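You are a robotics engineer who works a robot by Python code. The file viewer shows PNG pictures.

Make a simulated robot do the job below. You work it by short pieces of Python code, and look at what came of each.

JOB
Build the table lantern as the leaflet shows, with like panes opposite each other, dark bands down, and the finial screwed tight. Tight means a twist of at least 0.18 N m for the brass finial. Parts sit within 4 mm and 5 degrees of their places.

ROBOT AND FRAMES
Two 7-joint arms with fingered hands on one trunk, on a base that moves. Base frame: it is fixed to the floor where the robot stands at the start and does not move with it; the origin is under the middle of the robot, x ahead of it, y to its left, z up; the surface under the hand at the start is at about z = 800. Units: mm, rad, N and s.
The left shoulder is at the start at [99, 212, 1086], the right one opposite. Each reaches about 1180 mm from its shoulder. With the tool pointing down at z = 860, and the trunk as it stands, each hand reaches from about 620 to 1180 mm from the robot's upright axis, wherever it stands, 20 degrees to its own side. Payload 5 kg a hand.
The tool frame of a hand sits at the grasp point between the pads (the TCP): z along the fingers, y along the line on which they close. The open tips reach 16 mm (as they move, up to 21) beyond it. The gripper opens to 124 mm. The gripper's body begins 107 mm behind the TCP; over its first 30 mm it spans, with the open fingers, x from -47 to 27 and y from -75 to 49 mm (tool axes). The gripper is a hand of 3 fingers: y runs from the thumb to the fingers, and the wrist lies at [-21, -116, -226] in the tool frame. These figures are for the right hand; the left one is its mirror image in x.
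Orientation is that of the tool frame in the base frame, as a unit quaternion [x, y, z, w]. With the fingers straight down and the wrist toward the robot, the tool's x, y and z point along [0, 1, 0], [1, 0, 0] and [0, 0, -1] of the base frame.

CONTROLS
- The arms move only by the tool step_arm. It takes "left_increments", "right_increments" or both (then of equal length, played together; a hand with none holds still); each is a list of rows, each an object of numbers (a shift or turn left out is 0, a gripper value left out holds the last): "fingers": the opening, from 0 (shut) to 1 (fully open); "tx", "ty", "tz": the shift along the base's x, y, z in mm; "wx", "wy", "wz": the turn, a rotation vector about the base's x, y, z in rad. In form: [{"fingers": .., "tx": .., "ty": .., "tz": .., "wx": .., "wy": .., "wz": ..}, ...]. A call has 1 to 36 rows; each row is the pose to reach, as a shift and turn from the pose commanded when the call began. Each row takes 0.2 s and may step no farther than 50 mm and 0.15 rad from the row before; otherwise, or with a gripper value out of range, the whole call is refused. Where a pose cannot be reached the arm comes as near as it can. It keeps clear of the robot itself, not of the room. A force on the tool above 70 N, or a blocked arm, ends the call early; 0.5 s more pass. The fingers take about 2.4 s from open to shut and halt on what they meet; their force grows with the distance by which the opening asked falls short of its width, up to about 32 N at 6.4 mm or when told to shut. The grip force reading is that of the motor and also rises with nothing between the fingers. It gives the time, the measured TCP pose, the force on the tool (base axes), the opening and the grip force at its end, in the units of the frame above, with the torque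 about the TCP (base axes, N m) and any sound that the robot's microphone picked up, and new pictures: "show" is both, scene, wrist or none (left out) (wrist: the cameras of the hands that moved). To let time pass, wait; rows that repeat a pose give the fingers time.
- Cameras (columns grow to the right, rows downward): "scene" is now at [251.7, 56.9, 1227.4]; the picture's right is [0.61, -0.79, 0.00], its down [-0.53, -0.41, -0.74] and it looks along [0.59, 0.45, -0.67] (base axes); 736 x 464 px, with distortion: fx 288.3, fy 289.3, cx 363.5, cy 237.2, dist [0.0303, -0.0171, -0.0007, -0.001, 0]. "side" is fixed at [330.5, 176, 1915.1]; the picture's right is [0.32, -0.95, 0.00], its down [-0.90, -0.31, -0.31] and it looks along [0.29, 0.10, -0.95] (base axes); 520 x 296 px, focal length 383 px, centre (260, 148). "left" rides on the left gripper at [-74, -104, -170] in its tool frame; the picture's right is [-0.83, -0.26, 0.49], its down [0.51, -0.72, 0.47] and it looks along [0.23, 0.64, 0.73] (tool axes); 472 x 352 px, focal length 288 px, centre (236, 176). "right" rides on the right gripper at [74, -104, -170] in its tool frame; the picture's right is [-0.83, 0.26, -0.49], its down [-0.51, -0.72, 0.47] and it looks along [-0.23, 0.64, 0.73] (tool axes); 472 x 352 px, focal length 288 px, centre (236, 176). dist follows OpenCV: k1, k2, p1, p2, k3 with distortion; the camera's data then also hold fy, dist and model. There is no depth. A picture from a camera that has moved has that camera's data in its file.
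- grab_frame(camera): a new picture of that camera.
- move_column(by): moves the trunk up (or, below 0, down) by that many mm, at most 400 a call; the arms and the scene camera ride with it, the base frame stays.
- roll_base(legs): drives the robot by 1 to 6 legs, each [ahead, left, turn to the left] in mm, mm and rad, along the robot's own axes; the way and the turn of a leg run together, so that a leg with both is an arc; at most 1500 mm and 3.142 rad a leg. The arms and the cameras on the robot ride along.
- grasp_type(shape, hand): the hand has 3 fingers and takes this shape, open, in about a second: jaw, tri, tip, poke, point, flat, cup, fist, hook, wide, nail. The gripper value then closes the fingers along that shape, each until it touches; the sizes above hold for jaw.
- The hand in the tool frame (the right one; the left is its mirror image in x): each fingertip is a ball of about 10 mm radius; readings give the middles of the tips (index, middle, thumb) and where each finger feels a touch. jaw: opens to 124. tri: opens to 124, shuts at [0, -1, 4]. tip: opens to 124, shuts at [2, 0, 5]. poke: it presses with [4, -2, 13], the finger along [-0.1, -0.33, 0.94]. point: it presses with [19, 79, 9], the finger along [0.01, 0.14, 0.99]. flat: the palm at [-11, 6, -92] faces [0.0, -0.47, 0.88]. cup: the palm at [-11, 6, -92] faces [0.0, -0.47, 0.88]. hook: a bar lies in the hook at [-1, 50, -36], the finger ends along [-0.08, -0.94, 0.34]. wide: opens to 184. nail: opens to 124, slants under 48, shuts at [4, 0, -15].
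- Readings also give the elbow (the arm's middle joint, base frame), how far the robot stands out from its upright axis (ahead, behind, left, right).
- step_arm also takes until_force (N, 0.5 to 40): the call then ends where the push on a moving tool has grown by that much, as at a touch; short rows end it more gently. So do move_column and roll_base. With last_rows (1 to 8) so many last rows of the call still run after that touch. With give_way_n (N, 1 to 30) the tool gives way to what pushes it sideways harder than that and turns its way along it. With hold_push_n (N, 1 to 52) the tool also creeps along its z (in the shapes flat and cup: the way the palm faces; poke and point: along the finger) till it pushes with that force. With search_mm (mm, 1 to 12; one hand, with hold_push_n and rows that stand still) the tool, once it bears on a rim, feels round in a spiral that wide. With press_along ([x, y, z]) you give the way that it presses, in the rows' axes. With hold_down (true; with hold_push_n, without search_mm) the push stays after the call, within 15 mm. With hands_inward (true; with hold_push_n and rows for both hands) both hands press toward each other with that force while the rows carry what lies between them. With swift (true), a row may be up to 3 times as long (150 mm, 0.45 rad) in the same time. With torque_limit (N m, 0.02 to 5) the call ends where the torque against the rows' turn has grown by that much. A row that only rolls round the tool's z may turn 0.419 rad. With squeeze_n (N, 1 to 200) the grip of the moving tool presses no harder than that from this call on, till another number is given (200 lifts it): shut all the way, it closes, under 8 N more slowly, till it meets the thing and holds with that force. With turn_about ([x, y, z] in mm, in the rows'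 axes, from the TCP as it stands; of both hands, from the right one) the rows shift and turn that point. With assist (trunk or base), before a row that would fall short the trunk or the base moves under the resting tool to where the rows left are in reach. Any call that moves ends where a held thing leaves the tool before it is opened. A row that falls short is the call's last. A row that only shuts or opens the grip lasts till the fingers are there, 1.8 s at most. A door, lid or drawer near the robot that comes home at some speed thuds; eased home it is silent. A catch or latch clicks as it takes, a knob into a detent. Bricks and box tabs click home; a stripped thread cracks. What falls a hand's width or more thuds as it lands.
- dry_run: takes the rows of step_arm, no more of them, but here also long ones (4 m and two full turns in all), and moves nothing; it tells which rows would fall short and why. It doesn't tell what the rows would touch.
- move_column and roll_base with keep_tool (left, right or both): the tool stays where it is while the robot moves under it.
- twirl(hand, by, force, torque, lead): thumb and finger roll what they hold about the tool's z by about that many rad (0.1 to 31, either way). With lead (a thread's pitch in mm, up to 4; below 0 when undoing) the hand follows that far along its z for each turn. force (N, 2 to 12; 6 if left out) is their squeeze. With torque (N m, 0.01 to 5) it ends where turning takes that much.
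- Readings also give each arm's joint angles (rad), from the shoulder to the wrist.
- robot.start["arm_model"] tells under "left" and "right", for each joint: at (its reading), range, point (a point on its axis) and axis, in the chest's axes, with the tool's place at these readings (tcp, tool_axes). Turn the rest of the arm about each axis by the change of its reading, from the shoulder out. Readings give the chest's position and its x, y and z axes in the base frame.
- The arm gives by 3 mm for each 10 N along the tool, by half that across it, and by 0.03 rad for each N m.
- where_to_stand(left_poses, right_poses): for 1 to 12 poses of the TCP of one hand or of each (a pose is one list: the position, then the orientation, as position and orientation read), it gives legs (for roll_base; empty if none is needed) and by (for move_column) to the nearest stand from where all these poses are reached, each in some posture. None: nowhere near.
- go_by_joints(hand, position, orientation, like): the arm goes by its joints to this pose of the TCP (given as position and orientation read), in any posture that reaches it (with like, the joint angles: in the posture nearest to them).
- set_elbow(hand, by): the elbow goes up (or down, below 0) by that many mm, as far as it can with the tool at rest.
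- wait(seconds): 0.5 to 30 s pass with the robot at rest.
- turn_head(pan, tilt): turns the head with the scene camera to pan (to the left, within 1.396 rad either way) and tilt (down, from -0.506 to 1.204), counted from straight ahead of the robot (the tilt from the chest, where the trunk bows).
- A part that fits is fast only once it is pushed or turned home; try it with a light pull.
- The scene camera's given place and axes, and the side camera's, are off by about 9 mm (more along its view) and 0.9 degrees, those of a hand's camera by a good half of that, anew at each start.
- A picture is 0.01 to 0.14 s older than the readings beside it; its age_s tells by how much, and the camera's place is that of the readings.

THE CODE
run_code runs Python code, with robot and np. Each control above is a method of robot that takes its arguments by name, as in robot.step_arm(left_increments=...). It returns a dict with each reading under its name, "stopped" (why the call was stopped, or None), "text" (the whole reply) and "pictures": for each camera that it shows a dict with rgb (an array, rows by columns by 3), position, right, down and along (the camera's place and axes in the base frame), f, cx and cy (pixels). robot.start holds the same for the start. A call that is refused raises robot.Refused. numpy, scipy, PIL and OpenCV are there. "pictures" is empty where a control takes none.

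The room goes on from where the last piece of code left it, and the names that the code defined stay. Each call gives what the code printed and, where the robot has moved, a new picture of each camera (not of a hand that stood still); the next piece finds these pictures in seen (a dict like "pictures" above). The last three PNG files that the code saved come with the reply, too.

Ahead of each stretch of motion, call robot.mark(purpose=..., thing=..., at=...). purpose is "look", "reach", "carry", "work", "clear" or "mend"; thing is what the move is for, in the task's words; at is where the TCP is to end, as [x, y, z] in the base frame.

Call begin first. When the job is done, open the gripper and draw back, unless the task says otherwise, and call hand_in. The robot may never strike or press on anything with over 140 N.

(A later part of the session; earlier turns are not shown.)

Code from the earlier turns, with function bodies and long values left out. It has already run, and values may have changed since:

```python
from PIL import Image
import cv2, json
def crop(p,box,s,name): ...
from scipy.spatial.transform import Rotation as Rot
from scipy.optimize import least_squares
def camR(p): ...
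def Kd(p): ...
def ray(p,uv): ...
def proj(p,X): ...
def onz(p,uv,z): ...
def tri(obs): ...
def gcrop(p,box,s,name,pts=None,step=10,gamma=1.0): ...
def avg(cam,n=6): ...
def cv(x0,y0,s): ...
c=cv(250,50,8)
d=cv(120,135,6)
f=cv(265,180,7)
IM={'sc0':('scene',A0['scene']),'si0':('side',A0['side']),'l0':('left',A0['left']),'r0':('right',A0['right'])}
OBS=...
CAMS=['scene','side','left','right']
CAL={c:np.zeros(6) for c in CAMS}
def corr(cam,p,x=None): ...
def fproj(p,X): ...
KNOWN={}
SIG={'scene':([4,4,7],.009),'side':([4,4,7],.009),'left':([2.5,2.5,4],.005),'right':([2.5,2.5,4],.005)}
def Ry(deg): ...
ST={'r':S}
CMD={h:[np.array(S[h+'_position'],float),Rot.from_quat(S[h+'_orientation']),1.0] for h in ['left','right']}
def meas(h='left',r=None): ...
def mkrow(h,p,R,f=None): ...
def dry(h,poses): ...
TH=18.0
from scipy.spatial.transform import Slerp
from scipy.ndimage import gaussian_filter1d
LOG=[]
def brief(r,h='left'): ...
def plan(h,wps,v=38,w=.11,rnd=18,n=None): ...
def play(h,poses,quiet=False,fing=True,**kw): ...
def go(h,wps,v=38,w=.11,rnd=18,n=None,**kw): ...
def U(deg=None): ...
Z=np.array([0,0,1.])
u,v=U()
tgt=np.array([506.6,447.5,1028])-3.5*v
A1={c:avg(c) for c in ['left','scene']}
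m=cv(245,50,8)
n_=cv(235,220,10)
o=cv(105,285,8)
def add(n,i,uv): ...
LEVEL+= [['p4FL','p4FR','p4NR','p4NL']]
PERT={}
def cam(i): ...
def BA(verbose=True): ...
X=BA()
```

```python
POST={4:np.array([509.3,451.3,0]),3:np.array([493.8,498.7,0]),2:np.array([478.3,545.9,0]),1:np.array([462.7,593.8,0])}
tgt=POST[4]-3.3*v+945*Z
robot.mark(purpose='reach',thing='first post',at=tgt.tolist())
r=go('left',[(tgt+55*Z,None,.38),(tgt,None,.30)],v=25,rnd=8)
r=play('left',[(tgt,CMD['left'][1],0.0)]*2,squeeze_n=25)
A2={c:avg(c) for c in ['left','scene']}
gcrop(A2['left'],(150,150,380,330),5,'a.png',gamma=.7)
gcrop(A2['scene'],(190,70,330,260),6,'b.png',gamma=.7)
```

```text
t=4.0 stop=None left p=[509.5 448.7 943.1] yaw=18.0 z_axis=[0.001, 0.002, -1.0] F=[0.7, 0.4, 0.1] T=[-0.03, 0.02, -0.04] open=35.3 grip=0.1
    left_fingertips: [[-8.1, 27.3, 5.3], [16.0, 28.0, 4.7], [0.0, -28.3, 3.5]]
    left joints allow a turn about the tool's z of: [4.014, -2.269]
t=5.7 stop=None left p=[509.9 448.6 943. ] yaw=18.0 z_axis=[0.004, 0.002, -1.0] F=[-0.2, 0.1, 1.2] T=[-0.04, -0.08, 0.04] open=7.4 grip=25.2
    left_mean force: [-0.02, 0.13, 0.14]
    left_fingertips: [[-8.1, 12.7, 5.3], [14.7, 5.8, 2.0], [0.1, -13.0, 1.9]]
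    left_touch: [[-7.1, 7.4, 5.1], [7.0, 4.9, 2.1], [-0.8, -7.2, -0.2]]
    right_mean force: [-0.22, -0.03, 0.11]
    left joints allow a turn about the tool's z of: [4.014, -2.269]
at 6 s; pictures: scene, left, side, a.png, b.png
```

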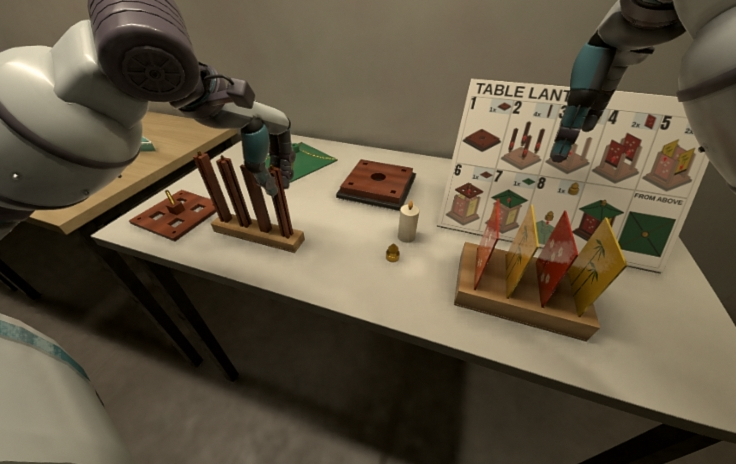

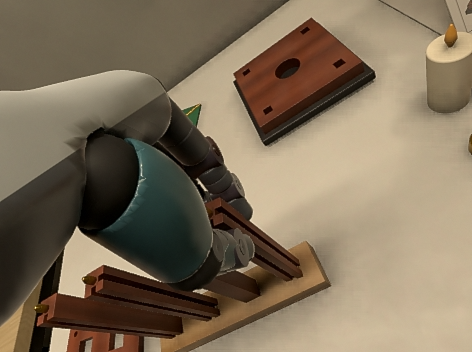

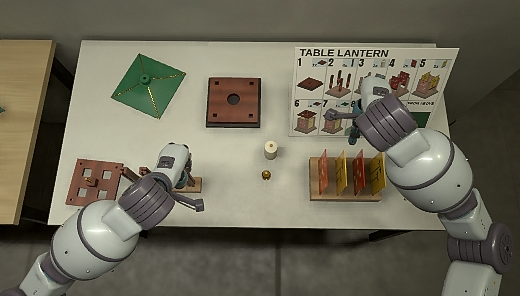

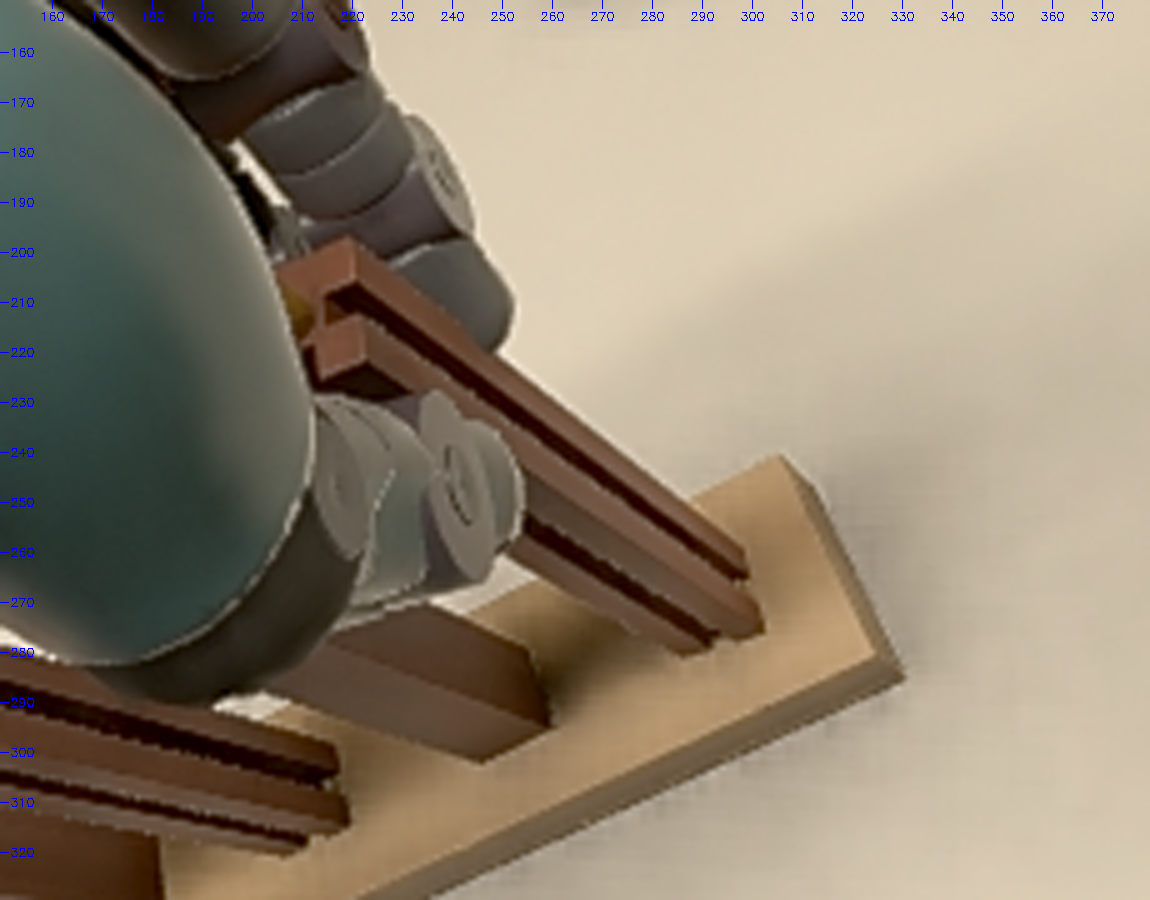

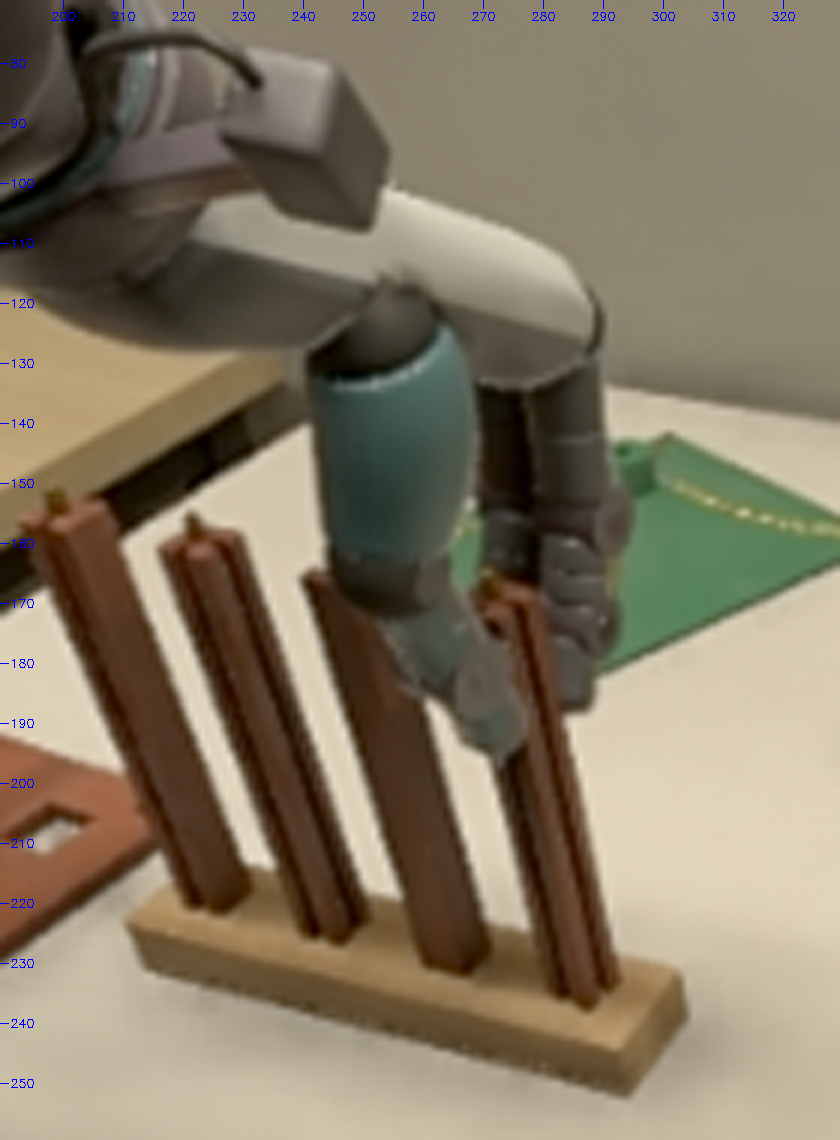

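```python
def blob(p,uv,rad,ch=0):
    im=p['rgb'][...,ch].astype(float); uv=np.array(uv,float)
    for it in range(4):
        x0,y0=int(round(uv[0])),int(round(uv[1])); R=int(rad)+1
        ys,xs=np.mgrid[y0-R:y0+R+1,x0-R:x0+R+1]; w=im[ys,xs]; dd=np.hypot(xs-uv[0],ys-uv[1])
        bg=np.median(w[(dd>rad-1.2)&(dd<=rad+.5)]); lo=np.percentile(w[dd<rad],6)
        a=np.clip((bg-w)/(bg-lo)*1.5-.3,0,1)*(dd<=rad); uv=np.array([(a*xs).sum(),(a*ys).sum()])/a.sum()
    return uv
IM['l2']=('left',A2['left'])
q=cv(150,150,5)
for nm in ['hFL','hFR','hNL','hNR']:
    for i in ['l0','l1','l2']:
        pr=proj(cam(i),X[nm]); bb=blob(IM[i][1],pr,7); print(nm,i,bb-pr,OBS[nm].get(i,pr)-pr); add(nm,i,bb)
for nm,uv in dict(b3NL=q(483,764),b3NR=q(552,724),rkNR=q(875,652),rkFR=q(779,454),b2NR=q(350,827),b2NL=q(290,856)).items(): add(nm,'l2',uv); print(nm,np.array(uv)-proj(cam('l2'),X[nm]))
X=BA()
pT,RT=meas()
for nm,uv in dict(p4FR=q(350,236),p4NR=q(362,356),b4NL=q(683,657),b4NR=q(765,631)).items():
    Y=onz(cam('l2'),uv,X[nm][2]); print(nm,X[nm],Y,'tool',RT.inv().apply(X[nm]-pT),RT.inv().apply(Y-pT))
```

```text
hFL l0 [-0.45 -0.68] [ 0.09 -0.19]
hFL l1 [-0.44 -0.44] [-0.02  0.17]
hFL l2 [-0.73  0.07] [0. 0.]
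hFR l0 [-0.12 -0.25] [-0.07 -0.18]
hFR l1 [0.1  0.21] [0.13 0.23]
hFR l2 [-0.22  0.62] [0. 0.]
hNL l0 [ 0.1  -0.14] [ 0.1  -0.13]
hNL l1 [0.13 0.18] [0.02 0.05]
hNL l2 [-0.29  0.6 ] [0. 0.]
hNR l0 [ 0.01 -0.14] [-0.01 -0.21]
hNR l1 [0.1  0.06] [0.1 0.1]
hNR l2 [-0.19  0.57] [0. 0.]
b3NL [-0.07  1.16]
b3NR [-0.98  0.31]
rkNR [-0.6   0.87]
rkFR [-0.52  0.71]
b2NR [-1.4   2.18]
b2NL [-0.75  1.19]
scene [-0.2   5.37  3.9 ] [ 0.31 -0.06 -0.38]
side [-0.   -5.58  1.34] [-0.26  0.2  -0.2 ]
left [-1.2   3.76  5.99] [0.23 0.44 0.03]
right [ 2.86 -2.93 -3.87] [ 0.04 -0.39  0.17]
{'sc0': [-0.0, 0.0, 0.0, 0.1, -0.0, -0.1], 'si0': [-0.0, -0.0, 0.0, -0.1, 0.0, -0.0], 'l0': [0.2, -0.0, 0.4, 0.6, -0.6, -0.2], 'r0': [0.1, -0.1, -0.0, 0.0, -0.2, 0.1], 'l1': [-0.5, 0.3, -0.5, 0.3, 1.2, -0.1], 'l2': [0.2, -0.2, 0.1, -0.8, -0.3, 0.3]}
rms 0.2716900408797003 {('pkNL', 'si0'): array([ 0.84, -0.47])}
p4FR [520.11 445.08 975.6 ] [518.6  441.54 975.6 ] tool [ -6.47   8.77 -32.56] [ -9.37   6.24 -32.58]
p4NR [503.23 439.69 975.51] [501.89 439.02 975.51] tool [ -6.39  -8.95 -32.55] [ -6.61 -10.43 -32.56]
b4NL [497.71 456.64 825.81] [498.84 458.4  825.81] tool [ 11.32  -9.64 117.16] [ 12.65  -8.01 117.17]
b4NR [503.11 440.07 825.69] [502.06 441.18 825.69] tool [ -6.1   -9.61 117.26] [ -4.72 -10.27 117.26]
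at 6 s; pictures: none, as the robot has not moved
```

```python
robot.mark(purpose='carry',thing='first post',at=[836,496,955])
p=CMD['left'][0]
r=go('left',[(p+45*Z,)],v=14)
A3={c:avg(c) for c in ['left','scene']}
gcrop(A3['left'],(190,180,340,310),8,'a.png',gamma=.7)
gcrop(A3['scene'],(220,100,330,260),6,'b.png',gamma=.7)
```

```text
t=7.3 stop=None left p=[510.3 448.3 990.1] yaw=18.0 z_axis=[-0.0, 0.003, -1.0] F=[0.2, -0.7, 0.4] T=[0.01, 0.0, -0.02] open=5.7 grip=24.7
    left_fingertips: [[-9.4, 13.9, 3.6], [14.7, 5.8, 2.0], [3.7, -12.6, 1.4]]
    left_touch: [[-6.5, 8.2, 4.1], [8.4, 3.2, 2.1], [1.2, -8.1, 1.8]]
    left joints allow a turn about the tool's z of: [4.014, -1.92]
at 7 s; pictures: scene, left, side, a.png, b.png
```

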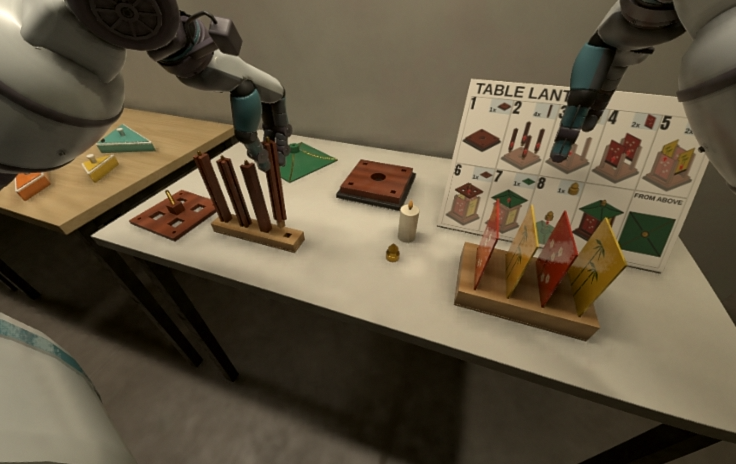

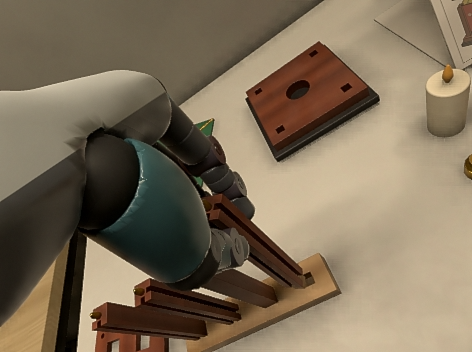

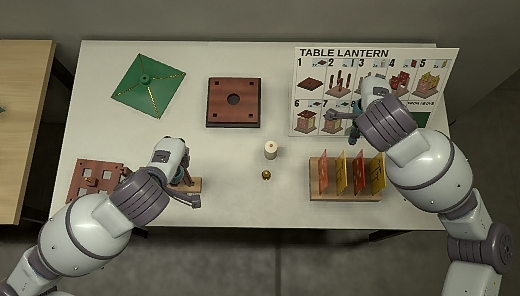

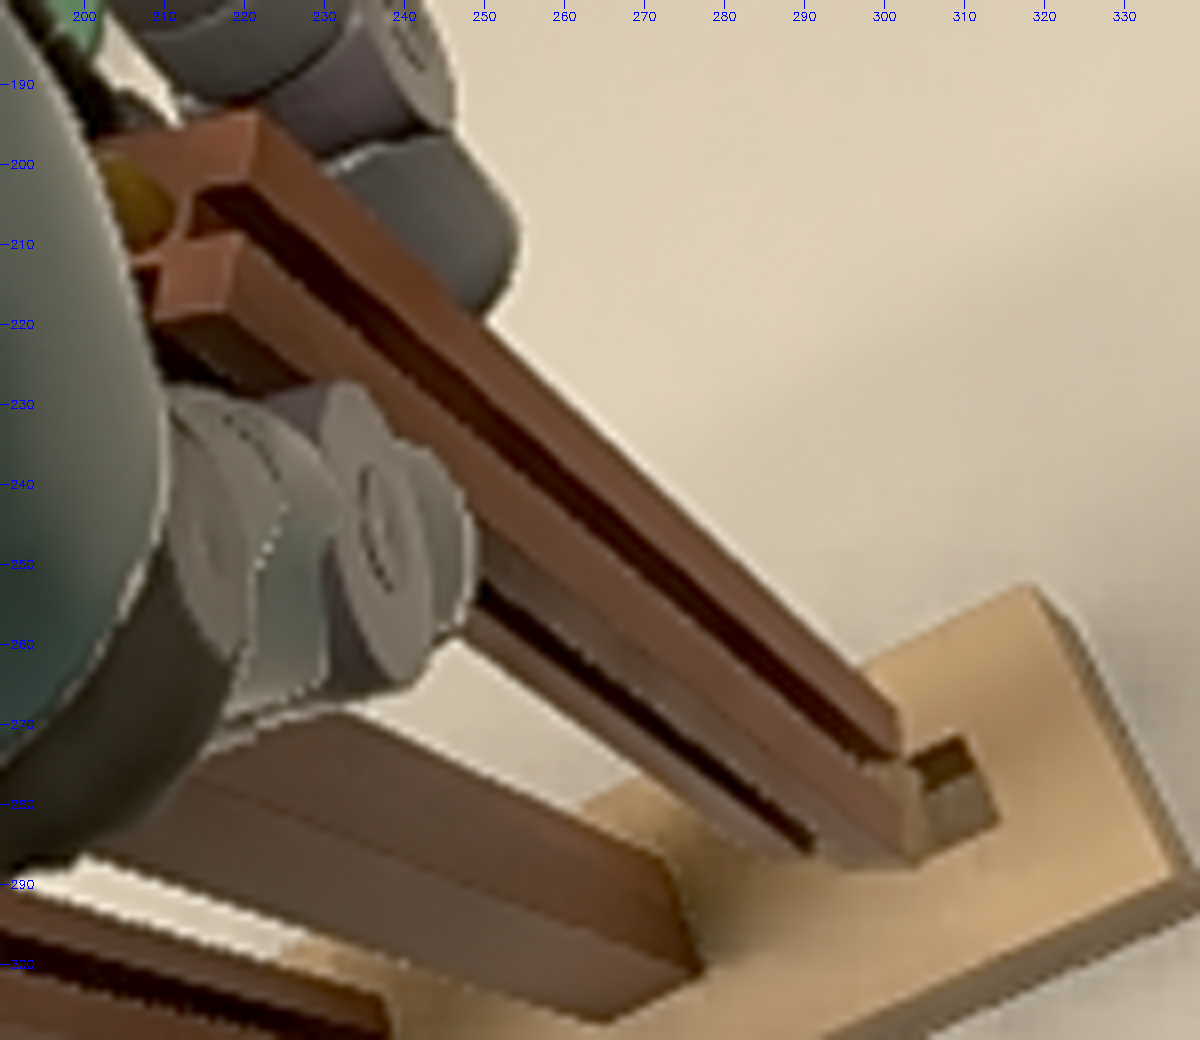

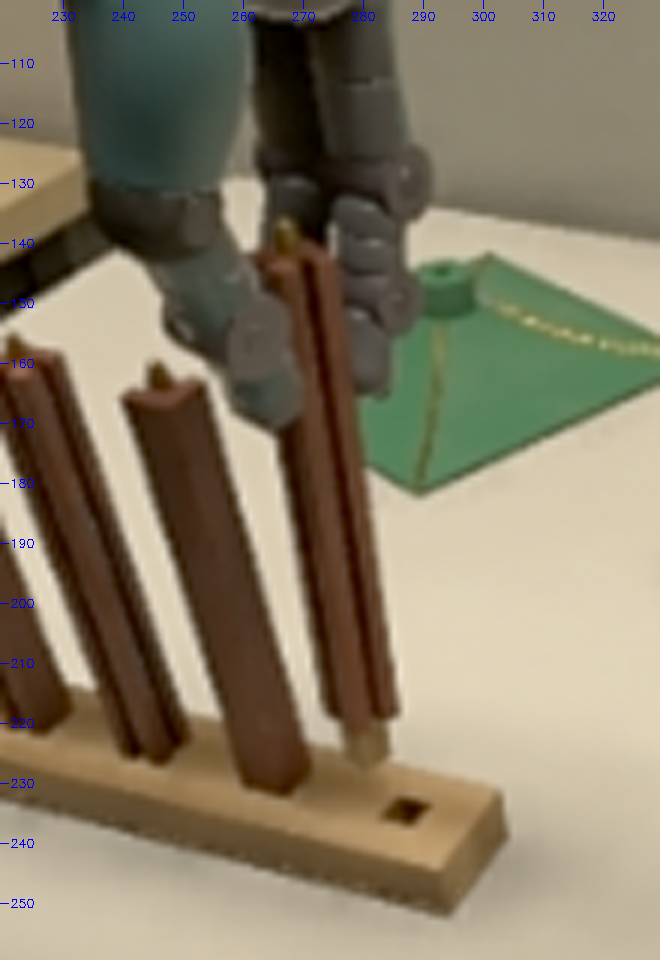

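```python
from scipy.ndimage import map_coordinates, gaussian_filter
def overlay(p,segs,box,s,name,gamma=.7,pts=None):
    gcrop(p,box,s,name,gamma=gamma,pts=pts); im=np.array(Image.open(name)); x0,y0=box[:2]
    for A,B in segs:
        q=proj(p,np.linspace(A,B,6)); q=((q-[x0,y0]+.5)*s*16).round().astype(np.int32); cv2.polylines(im,[q],False,(0,255,0),1,cv2.LINE_AA,4)
    Image.fromarray(im).save(name)
def edge_pts(p,A,B,rng=2.0,step=2.0,minstr=5):
    im=p['rgb'].astype(float)**.6*255**.4; a,b=proj(p,A),proj(p,B); L=np.linalg.norm(b-a); n=max(2,int(L/step)); ts=(np.arange(n)+.5)/n
    P3=A[None]+ts[:,None]*(B-A); q=np.atleast_2d(proj(p,P3)); t=(b-a)/L; nr=np.array([-t[1],t[0]]); ds=np.arange(-rng-.5,rng+.51,.125); out=[]
    for P,c in zip(P3,q):
        pr=0
        for sft in (-1,0,1):
            xy=c+sft*t+ds[:,None]*nr; pr=pr+np.array([map_coordinates(im[...,k],[xy[:,1],xy[:,0]],order=1,mode='nearest') for k in range(3)])/3
        gr=np.linalg.norm(pr[:,8:]-pr[:,:-8],axis=0); dd=ds[4:-4]; gr=gaussian_filter1d(gr,2); j=np.argmax(gr*np.exp(-(dd/(1.8*rng))**2))
        if gr[j]>minstr and 0<j<len(gr)-1: out.append((P,c+dd[j]*nr,nr))
    return out
def xf(pose,P): return Rot.from_rotvec(pose[3:]).apply(np.array(P,float))+pose[:3]
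def fitpose(pose,pts=(),views=(),prior=None,rngs=(2.5,1.5,1.2),wp=1.0):
    """pts: (pic,model point,uv); views: (pic,[model segments])"""
    pose=np.array(pose,float)
    for rng in (rngs if views else [0]):
        E=[]
        for p,segs in views:
            e=[]
            for A,B in segs: e+=edge_pts(p,xf(pose,A),xf(pose,B),rng)
            if e: E.append((p,Rot.from_rotvec(pose[3:]).inv().apply(np.array([x[0] for x in e])-pose[:3]),np.array([x[1] for x in e]),np.array([x[2] for x in e])))
        def res(x):
            r=[wp*(proj(p,xf(x,P))-uv) for p,P,uv in pts]+[((np.atleast_2d(proj(p,xf(x,P)))-q)*nr).sum(1)*.6 for p,P,q,nr in E]
            if prior: r.append(np.atleast_1d(prior(x)))
            return np.concatenate(r)
        s=least_squares(res,pose,loss='soft_l1',f_scale=.4,x_scale=[1,1,1,.01,.01,.01]); pose=s.x
    print('fit rms',np.sqrt(np.mean(s.fun**2)).round(2),'n',len(s.fun)); return pose
def showpose(pose):
    m=Rot.from_rotvec(pose[3:]).as_matrix(); print('origin',pose[:3],'yaw',np.degrees(np.arctan2(m[1,0],m[0,0])).round(1),'axis (deg)',np.degrees(m[:2,2]))
W=8.9;G=2.4;H=150
def post_segs():
    o=[(W,W),(W,-W),(G,-W),(G,-W+5),(-G,-W+5),(-G,-W),(-W,-W),(-W,-G),(-W+5,-G),(-W+5,G),(-W,G),(-W,W)]
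    s=[]
    for i,a in enumerate(o):
        b=o[(i+1)%len(o)]; s+=[((*a,H),(*b,H)),((*a,0),(*b,0))]
        if max(abs(a[0]),abs(a[1]))==W and a!=(W,W): s.append(((*a,0),(*a,H)))
    s+=[((0,0,H),(0,0,H+9)),((0,0,0),(0,0,-14))]
    return s
pl=corr('left',A3['left']); ps=corr('scene',A3['scene']); q=cv(190,180,8); q2=cv(220,100,6)
pts=[(pl,(W,-W,H),q(258,108)),(pl,(-W,-W,H),q(228,307)),(pl,(G,-W,H),q(248,184)),(pl,(-G,-W,H),q(240,235)),(pl,(-W,-G,H),q(155,319)),(pl,(W,-W,0),q(900,712)),(pl,(G,-W,0),q(898,755)),(ps,(0,0,H+9),q2(286,218)),(ps,(W,-W,0),q2(400,714)),(ps,(-W,W,0),q2(325,716))]
pose=fitpose([505,450,872,0,0,0],pts); showpose(pose)
vl=[((W,-W,3),(W,-W,100)),((-W,W,25),(-W,W,90))]; vs=[((W,-W,3),(W,-W,90)),((-W,W,20),(-W,W,90))]
pose=fitpose(pose,pts,[(pl,vl),(ps,vs)]); showpose(pose)
sg=[(xf(pose,A),xf(pose,B)) for A,B in post_segs()]
overlay(pl,sg,(190,180,340,310),8,'a.png'); overlay(ps,sg,(240,120,320,250),8,'b.png')
```

```text
fit rms 0.37 n 20
origin [500.54 450.48 873.33] yaw -4.0 axis (deg) [ 4.6  -0.38]
fit rms 0.24 n 105
origin [500.8  451.27 872.26] yaw -5.9 axis (deg) [ 4.82 -0.41]
at 7 s; pictures: a.png, b.png
```

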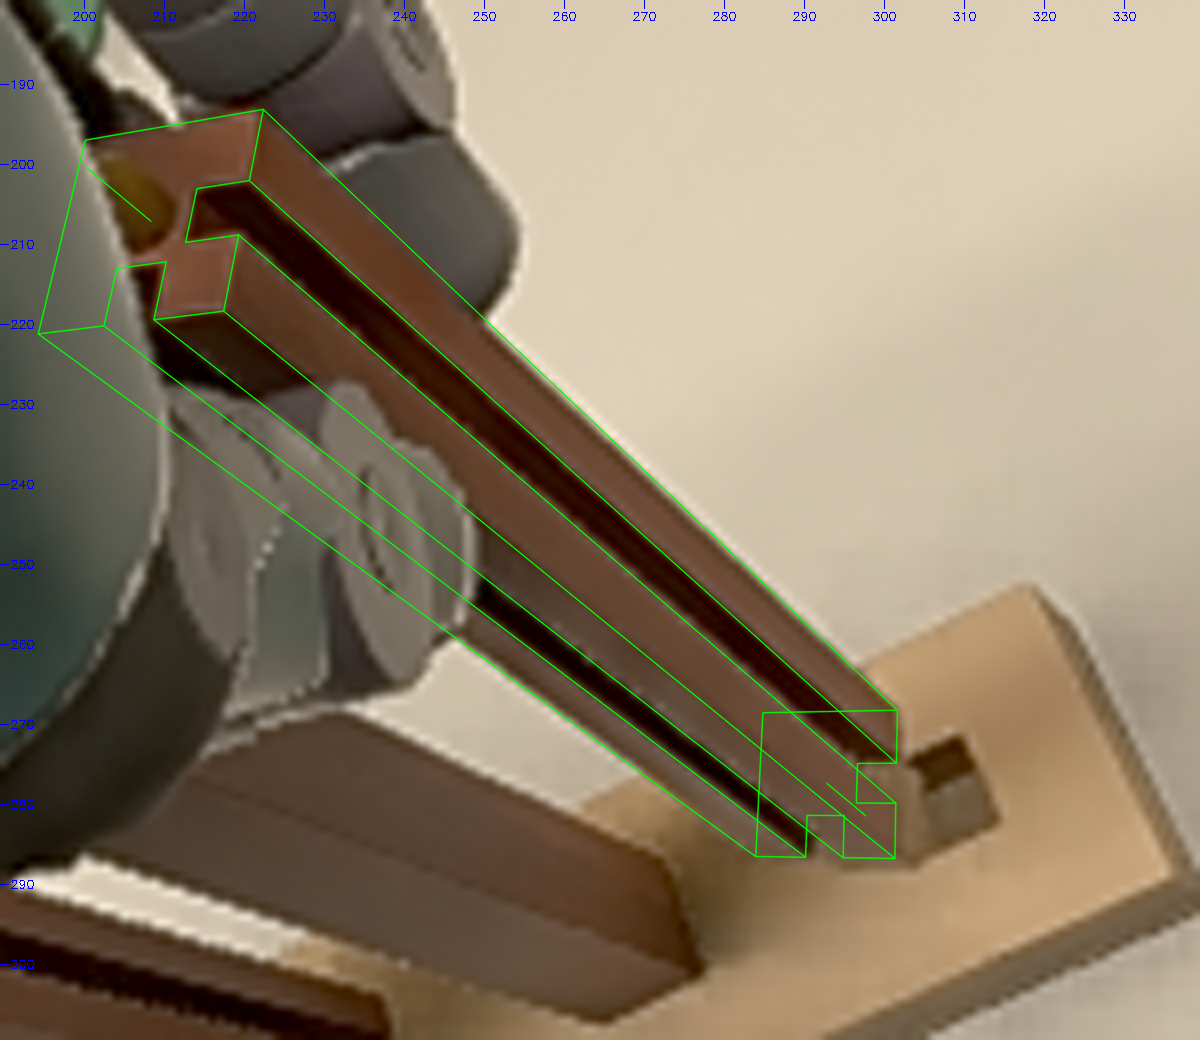

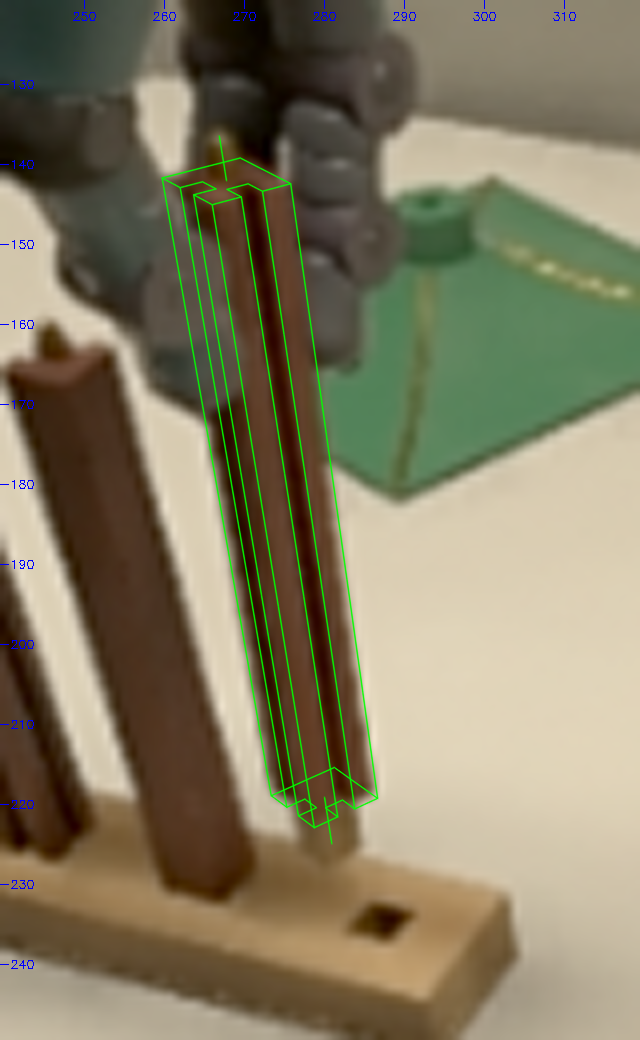

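```python
def inhand(pose,h='left'):
    pT,RT=meas(h); return RT.inv().apply(pose[:3]-pT),RT.inv()*Rot.from_rotvec(pose[3:])
def handfor(ih,pos,yaw):
    Ro=Rot.from_euler('z',yaw,degrees=True); RT=Ro*ih[1].inv(); return np.array(pos)-RT.apply(ih[0]),RT
def curpose(ih,h='left'):
    pT,RT=meas(h); return np.r_[pT+RT.apply(ih[0]),(RT*ih[1]).as_rotvec()]
IH=inhand(pose); print(IH[0],[X[n] for n in ['hFL','hFR','hNL','hNR']])
hole=X['hFL'].copy()
pH,RH=handfor(IH,hole+24*Z,18)
pl_=plan('left',[((pH+CMD['left'][0])/2+[0,0,12],Slerp([0,1],Rot.concatenate([CMD['left'][1],RH]))(.55)),(pH+[-12,0,14],RH),(pH,RH)],v=34,rnd=12)
dry('left',[(a,b) for a,b,_ in pl_]+[(pH-26*Z,RH)]); print(pH)
```

```text
[  5.43  -8.17 117.86] [array([835.04, 498.13, 834.29]), array([867.82, 393.56, 834.05]), array([729.51, 463.66, 834.3 ]), array([763.28, 359.32, 834.25])]
every row is in reach
left fingertips at the last pose, as now bent (base frame): [[852.0, 499.0, 947.0], [829.0, 512.0, 949.0], [823.0, 492.0, 948.0]]
[835.5  496.   976.53]
at 7 s; pictures: scene, side
```

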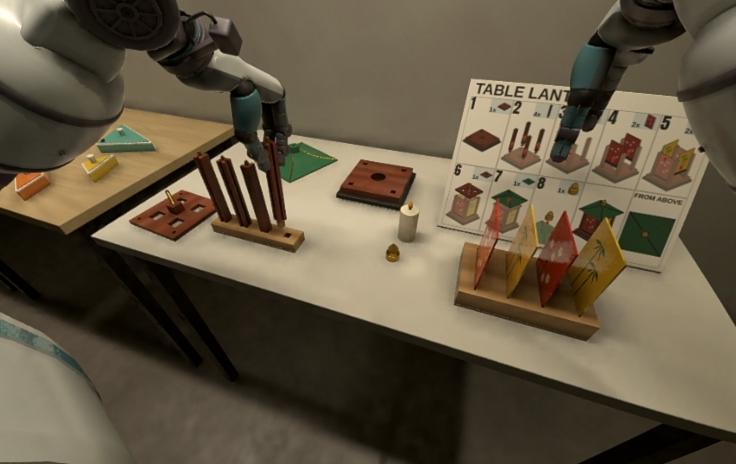

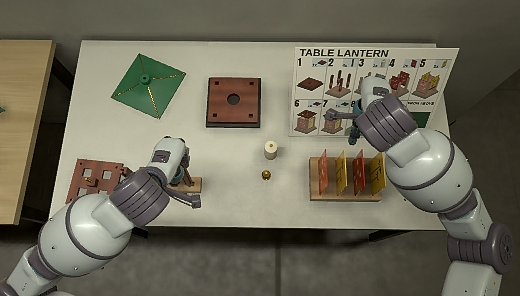

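```python
r=play('left',pl_,fing=False)
A4={c:avg(c) for c in ['left','scene']}
pl=corr('left',A4['left']); ps=corr('scene',A4['scene']); pose=curpose(IH); showpose(pose)
sg=[(xf(pose,A),xf(pose,B)) for A,B in post_segs()]
HP=[X[n] for n in ['hFL','hFR','hNL','hNR','hC']]
overlay(pl,sg,(190,170,452,352),5,'a.png',pts=proj(pl,HP)); overlay(ps,sg,(320,70,430,215),7,'b.png',pts=proj(ps,HP))
```

```text
t=10.2 stop=None left p=[836.3 497.7 976.6] yaw=42.0 z_axis=[0.077, 0.031, -0.997] F=[-0.3, -0.3, -1.1] T=[-0.02, 0.0, 0.03] open=6.0 grip=25.0
    left_fingertips: [[-11.6, 12.4, 5.4], [14.5, 3.5, 1.5], [-1.1, -12.3, 2.2]]
    left_touch: [[-10.5, 7.1, 5.1], -, [-2.8, -8.9, 3.0]]
    left joints allow a turn about the tool's z of: [3.316, -2.094]
origin [835.74 499.96 858.36] yaw 18.0 axis (deg) [ 0.05 -0.07]
at 10 s; pictures: scene, left, side, a.png, b.png
```

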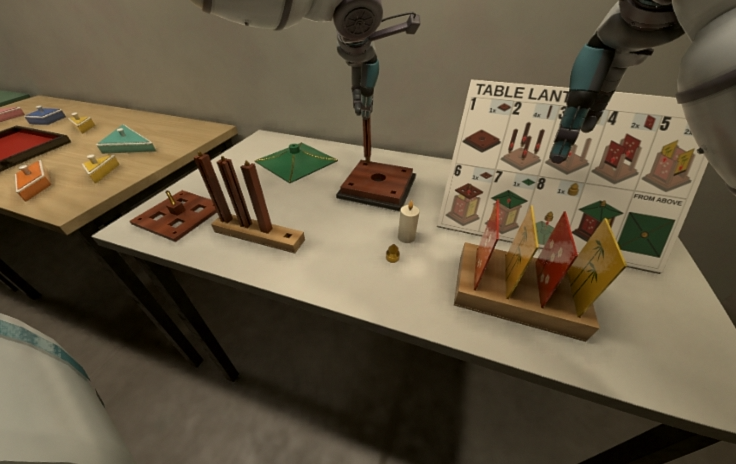

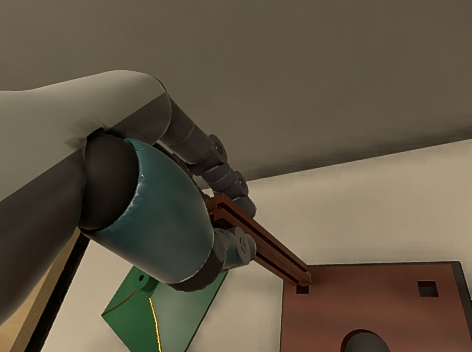

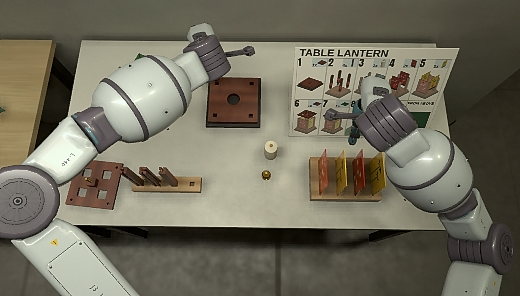

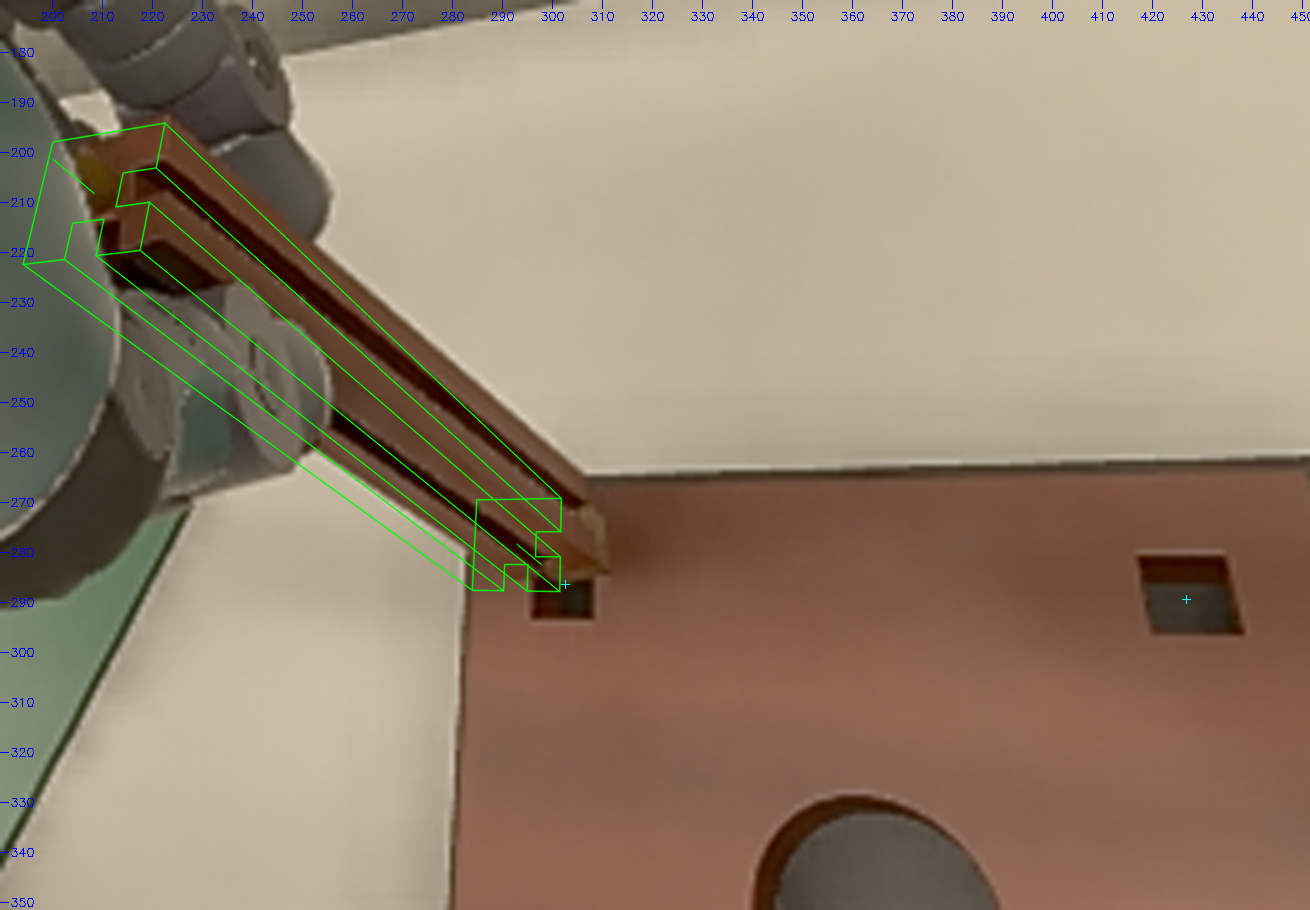

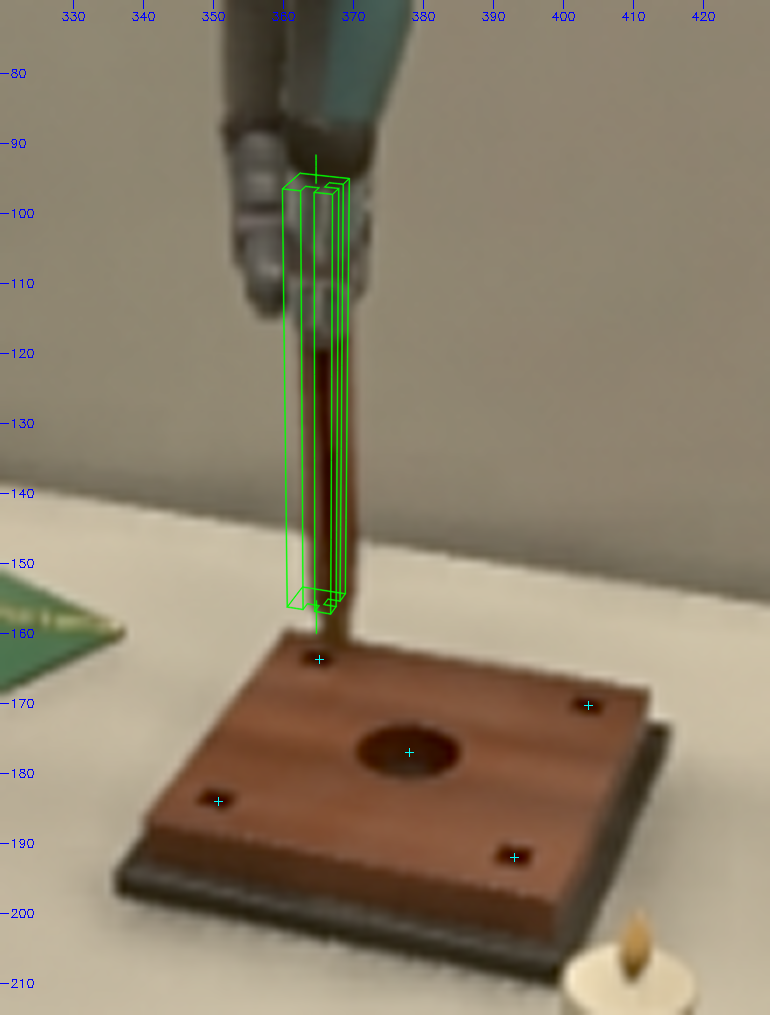

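```python
gcrop(A4['left'],(190,180,340,310),8,'a.png',gamma=.55)
gcrop(A4['left'],(270,250,330,305),16,'b.png',gamma=.55,step=5)
gcrop(A4['scene'],(345,105,390,175),14,'c.png',gamma=.55,step=5)
```

```text
at 10 s; pictures: a.png, b.png, c.png
```

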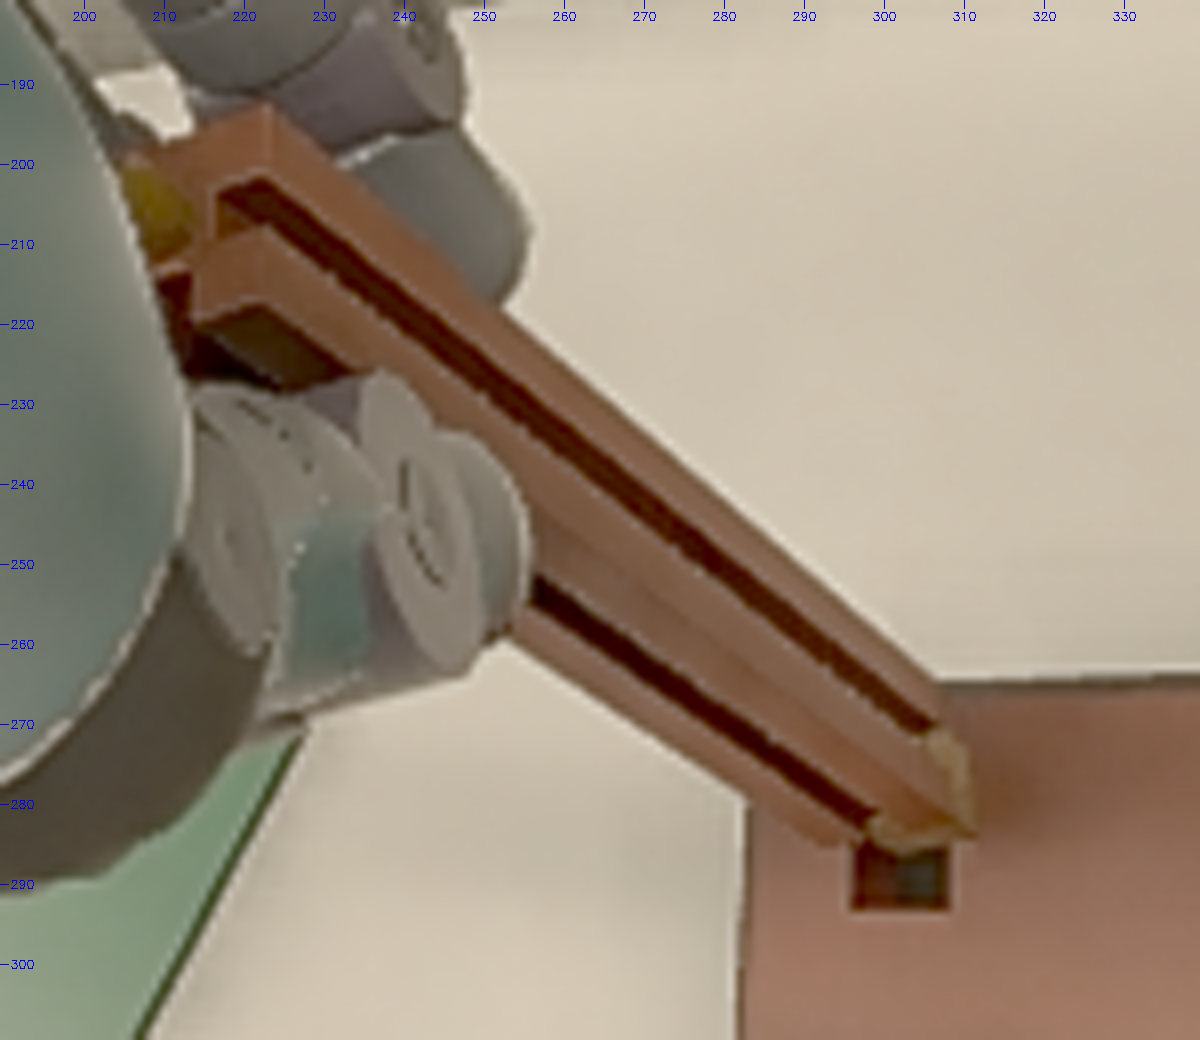

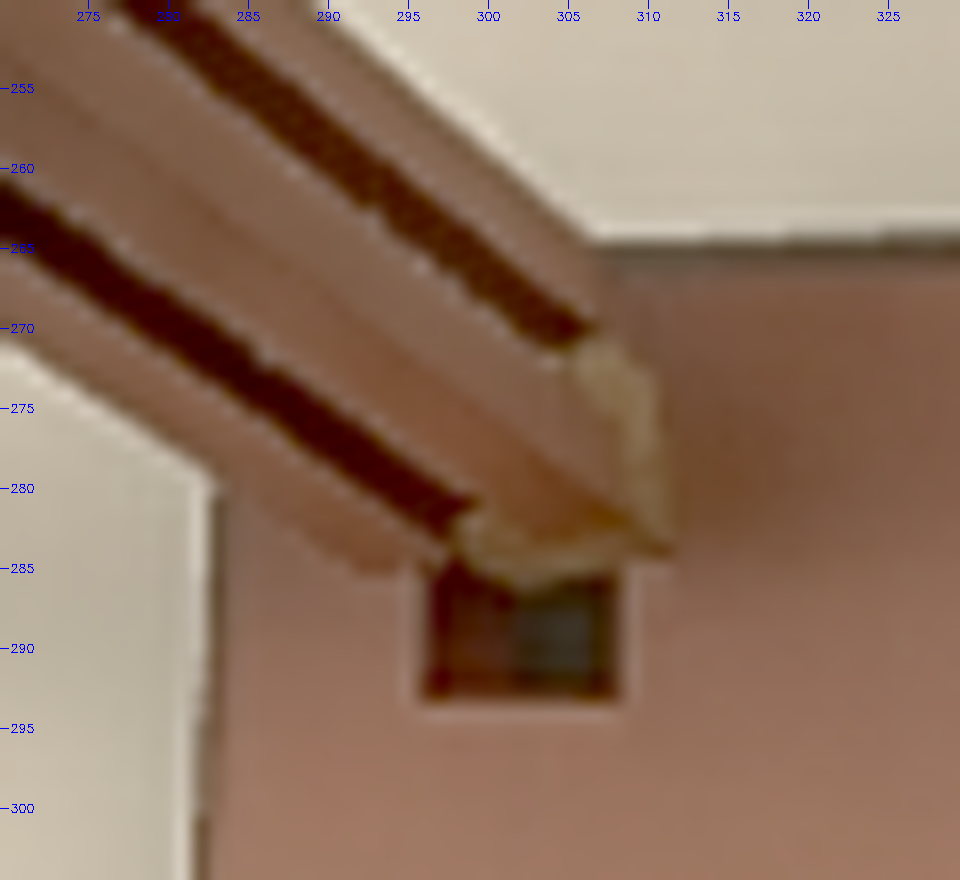

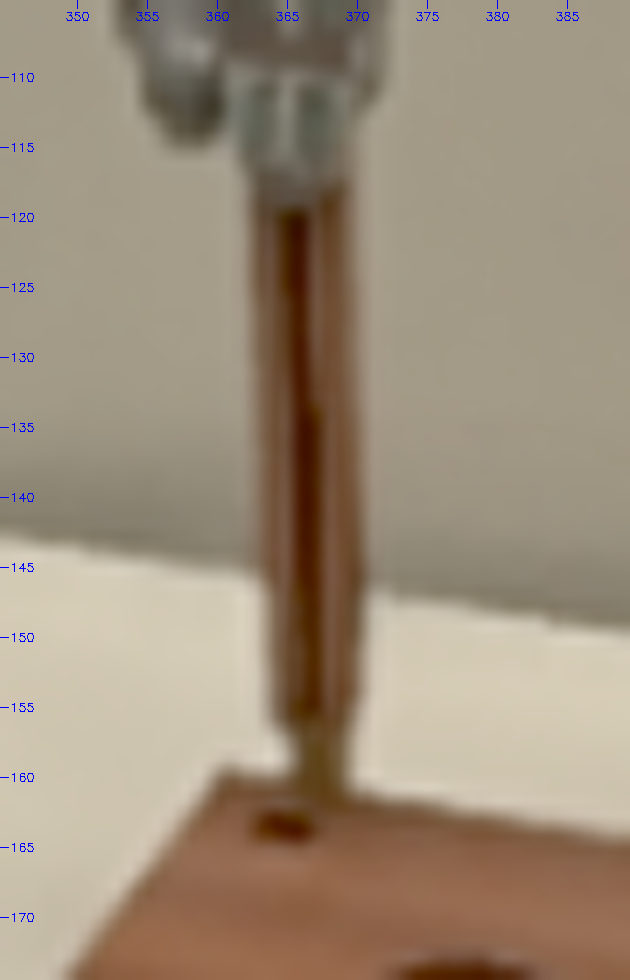

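```python
q=cv(190,180,8); q2=cv(270,250,16); q3=cv(345,105,14); q4=cv(190,170,5)
IM['l4']=('left',A4['left']); IM['sc4']=('scene',A4['scene'])
for uv in [q4(1137,556),q4(1226,556),q4(1244,634),q4(1151,633)]: Y=onz(pl,uv,834.2)-X['hFR']; print(Y@u,Y@v)
for uv in [q2(422,702),q2(620,702)]: Y=onz(pl,uv,834.2)-X['hFL']; print(Y@u,Y@v)
add('hFR','l4',q4(1189.5,594))
hs=6.0
cFLh=(onz(pl,q2(422,702),834.2)+onz(pl,q2(620,702),834.2))/2+hs*u; add('hFL','l4',proj(pl,cFLh))
for nm in ['hFR','hNL','hNR']: add(nm,'sc4',blob(A4['scene'],proj(ps,X[nm]),4))
add('hFL','sc4',q3(285,826))
for nm in ['hFL','hFR']:
    for i,uv in {'l0':{'hFL':c(168,500)},'l1':{'hFL':m(165,435)}}.items():
        if nm in uv: add(nm,i,uv[nm])
OBS['hFL'].pop('l2')
X=BA(); print([X[n] for n in ['hFL','hFR','hNL','hNR']])
pl=cam('l4'); ps=cam('sc4')
pts=[(pl,(W,-W,H),q(270,103)),(pl,(-W,-W,H),q(262,302)),(pl,(G,-W,H),q(268,176)),(pl,(-G,-W,H),q(266,224)),(pl,(-W,-G,H),q(194,322)),(pl,(G,-W,0),q2(603,328)),(pl,(-W,-W,0),q2(622,515)),(pl,(-W,W,0),q2(360,580)),(ps,(-W,0,0),q3(303,722))]
pose=fitpose(curpose(IH),pts); showpose(pose)
vl=[((W,-W,3),(W,-W,100)),((-W,W,25),(-W,W,80))]; vs=[((-W,-W,25),(-W,-W,90)),((-W,W,25),(-W,W,90))]
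pose=fitpose(pose,pts,[(pl,vl),(ps,vs)]); showpose(pose)
sg=[(xf(pose,A),xf(pose,B)) for A,B in post_segs()]
overlay(pl,sg,(190,180,340,310),8,'a.png',gamma=.55); overlay(ps,sg,(345,85,390,175),12,'b.png',gamma=.55)
print(inhand(pose)[0],IH[0])
```

```text
7.136369680519525 5.972028775194525
7.174694060256008 -7.165237540173606
-5.515025213519319 -7.173392925276446
-5.7207947375327475 6.14440867199938
-7.184241103884677 6.917547451557271
-6.881030299046456 -6.204286211668617
scene [-0.36  5.43  3.83] [ 0.29 -0.1  -0.34]
side [-0.43 -5.53  1.03] [-0.28  0.17 -0.19]
left [-0.99  4.18  5.9 ] [0.11 0.49 0.05]
right [ 3.02 -3.23 -4.22] [ 0.01 -0.43  0.18]
{'sc0': [-0.0, 0.0, -0.0, -0.2, 0.0, -0.1], 'si0': [-0.0, -0.0, 0.0, -0.1, 0.0, -0.0], 'l0': [0.2, -0.0, 0.3, 0.7, -0.5, -0.2], 'r0': [0.1, -0.1, -0.0, 0.0, -0.2, 0.1], 'l1': [-0.5, 0.3, -0.6, 0.3, 1.2, -0.0], 'l2': [0.1, -0.3, 0.1, -1.0, -0.2, 0.3], 'l4': [0.0, 0.1, 0.1, 0.1, -0.1, -0.0], 'sc4': [0.0, 0.0, 0.0, 0.3, -0.0, -0.0]}
rms 0.2666670936487387 {('pkNL', 'si0'): array([ 0.84, -0.46])}
[array([834.11, 497.78, 834.87]), array([868.72, 393.38, 834.54]), array([729.81, 463.63, 834.86]), array([763.64, 359.24, 834.72])]
fit rms 0.34 n 18
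origin [841.48 495.56 858.04] yaw 27.3 axis (deg) [-2.03  0.82]
fit rms 0.25 n 88
origin [841.13 494.99 859.16] yaw 28.9 axis (deg) [-2.13  0.64]
[ -1.89  -7.43 117.32] [  5.43  -8.17 117.86]
at 10 s; pictures: a.png, b.png
```

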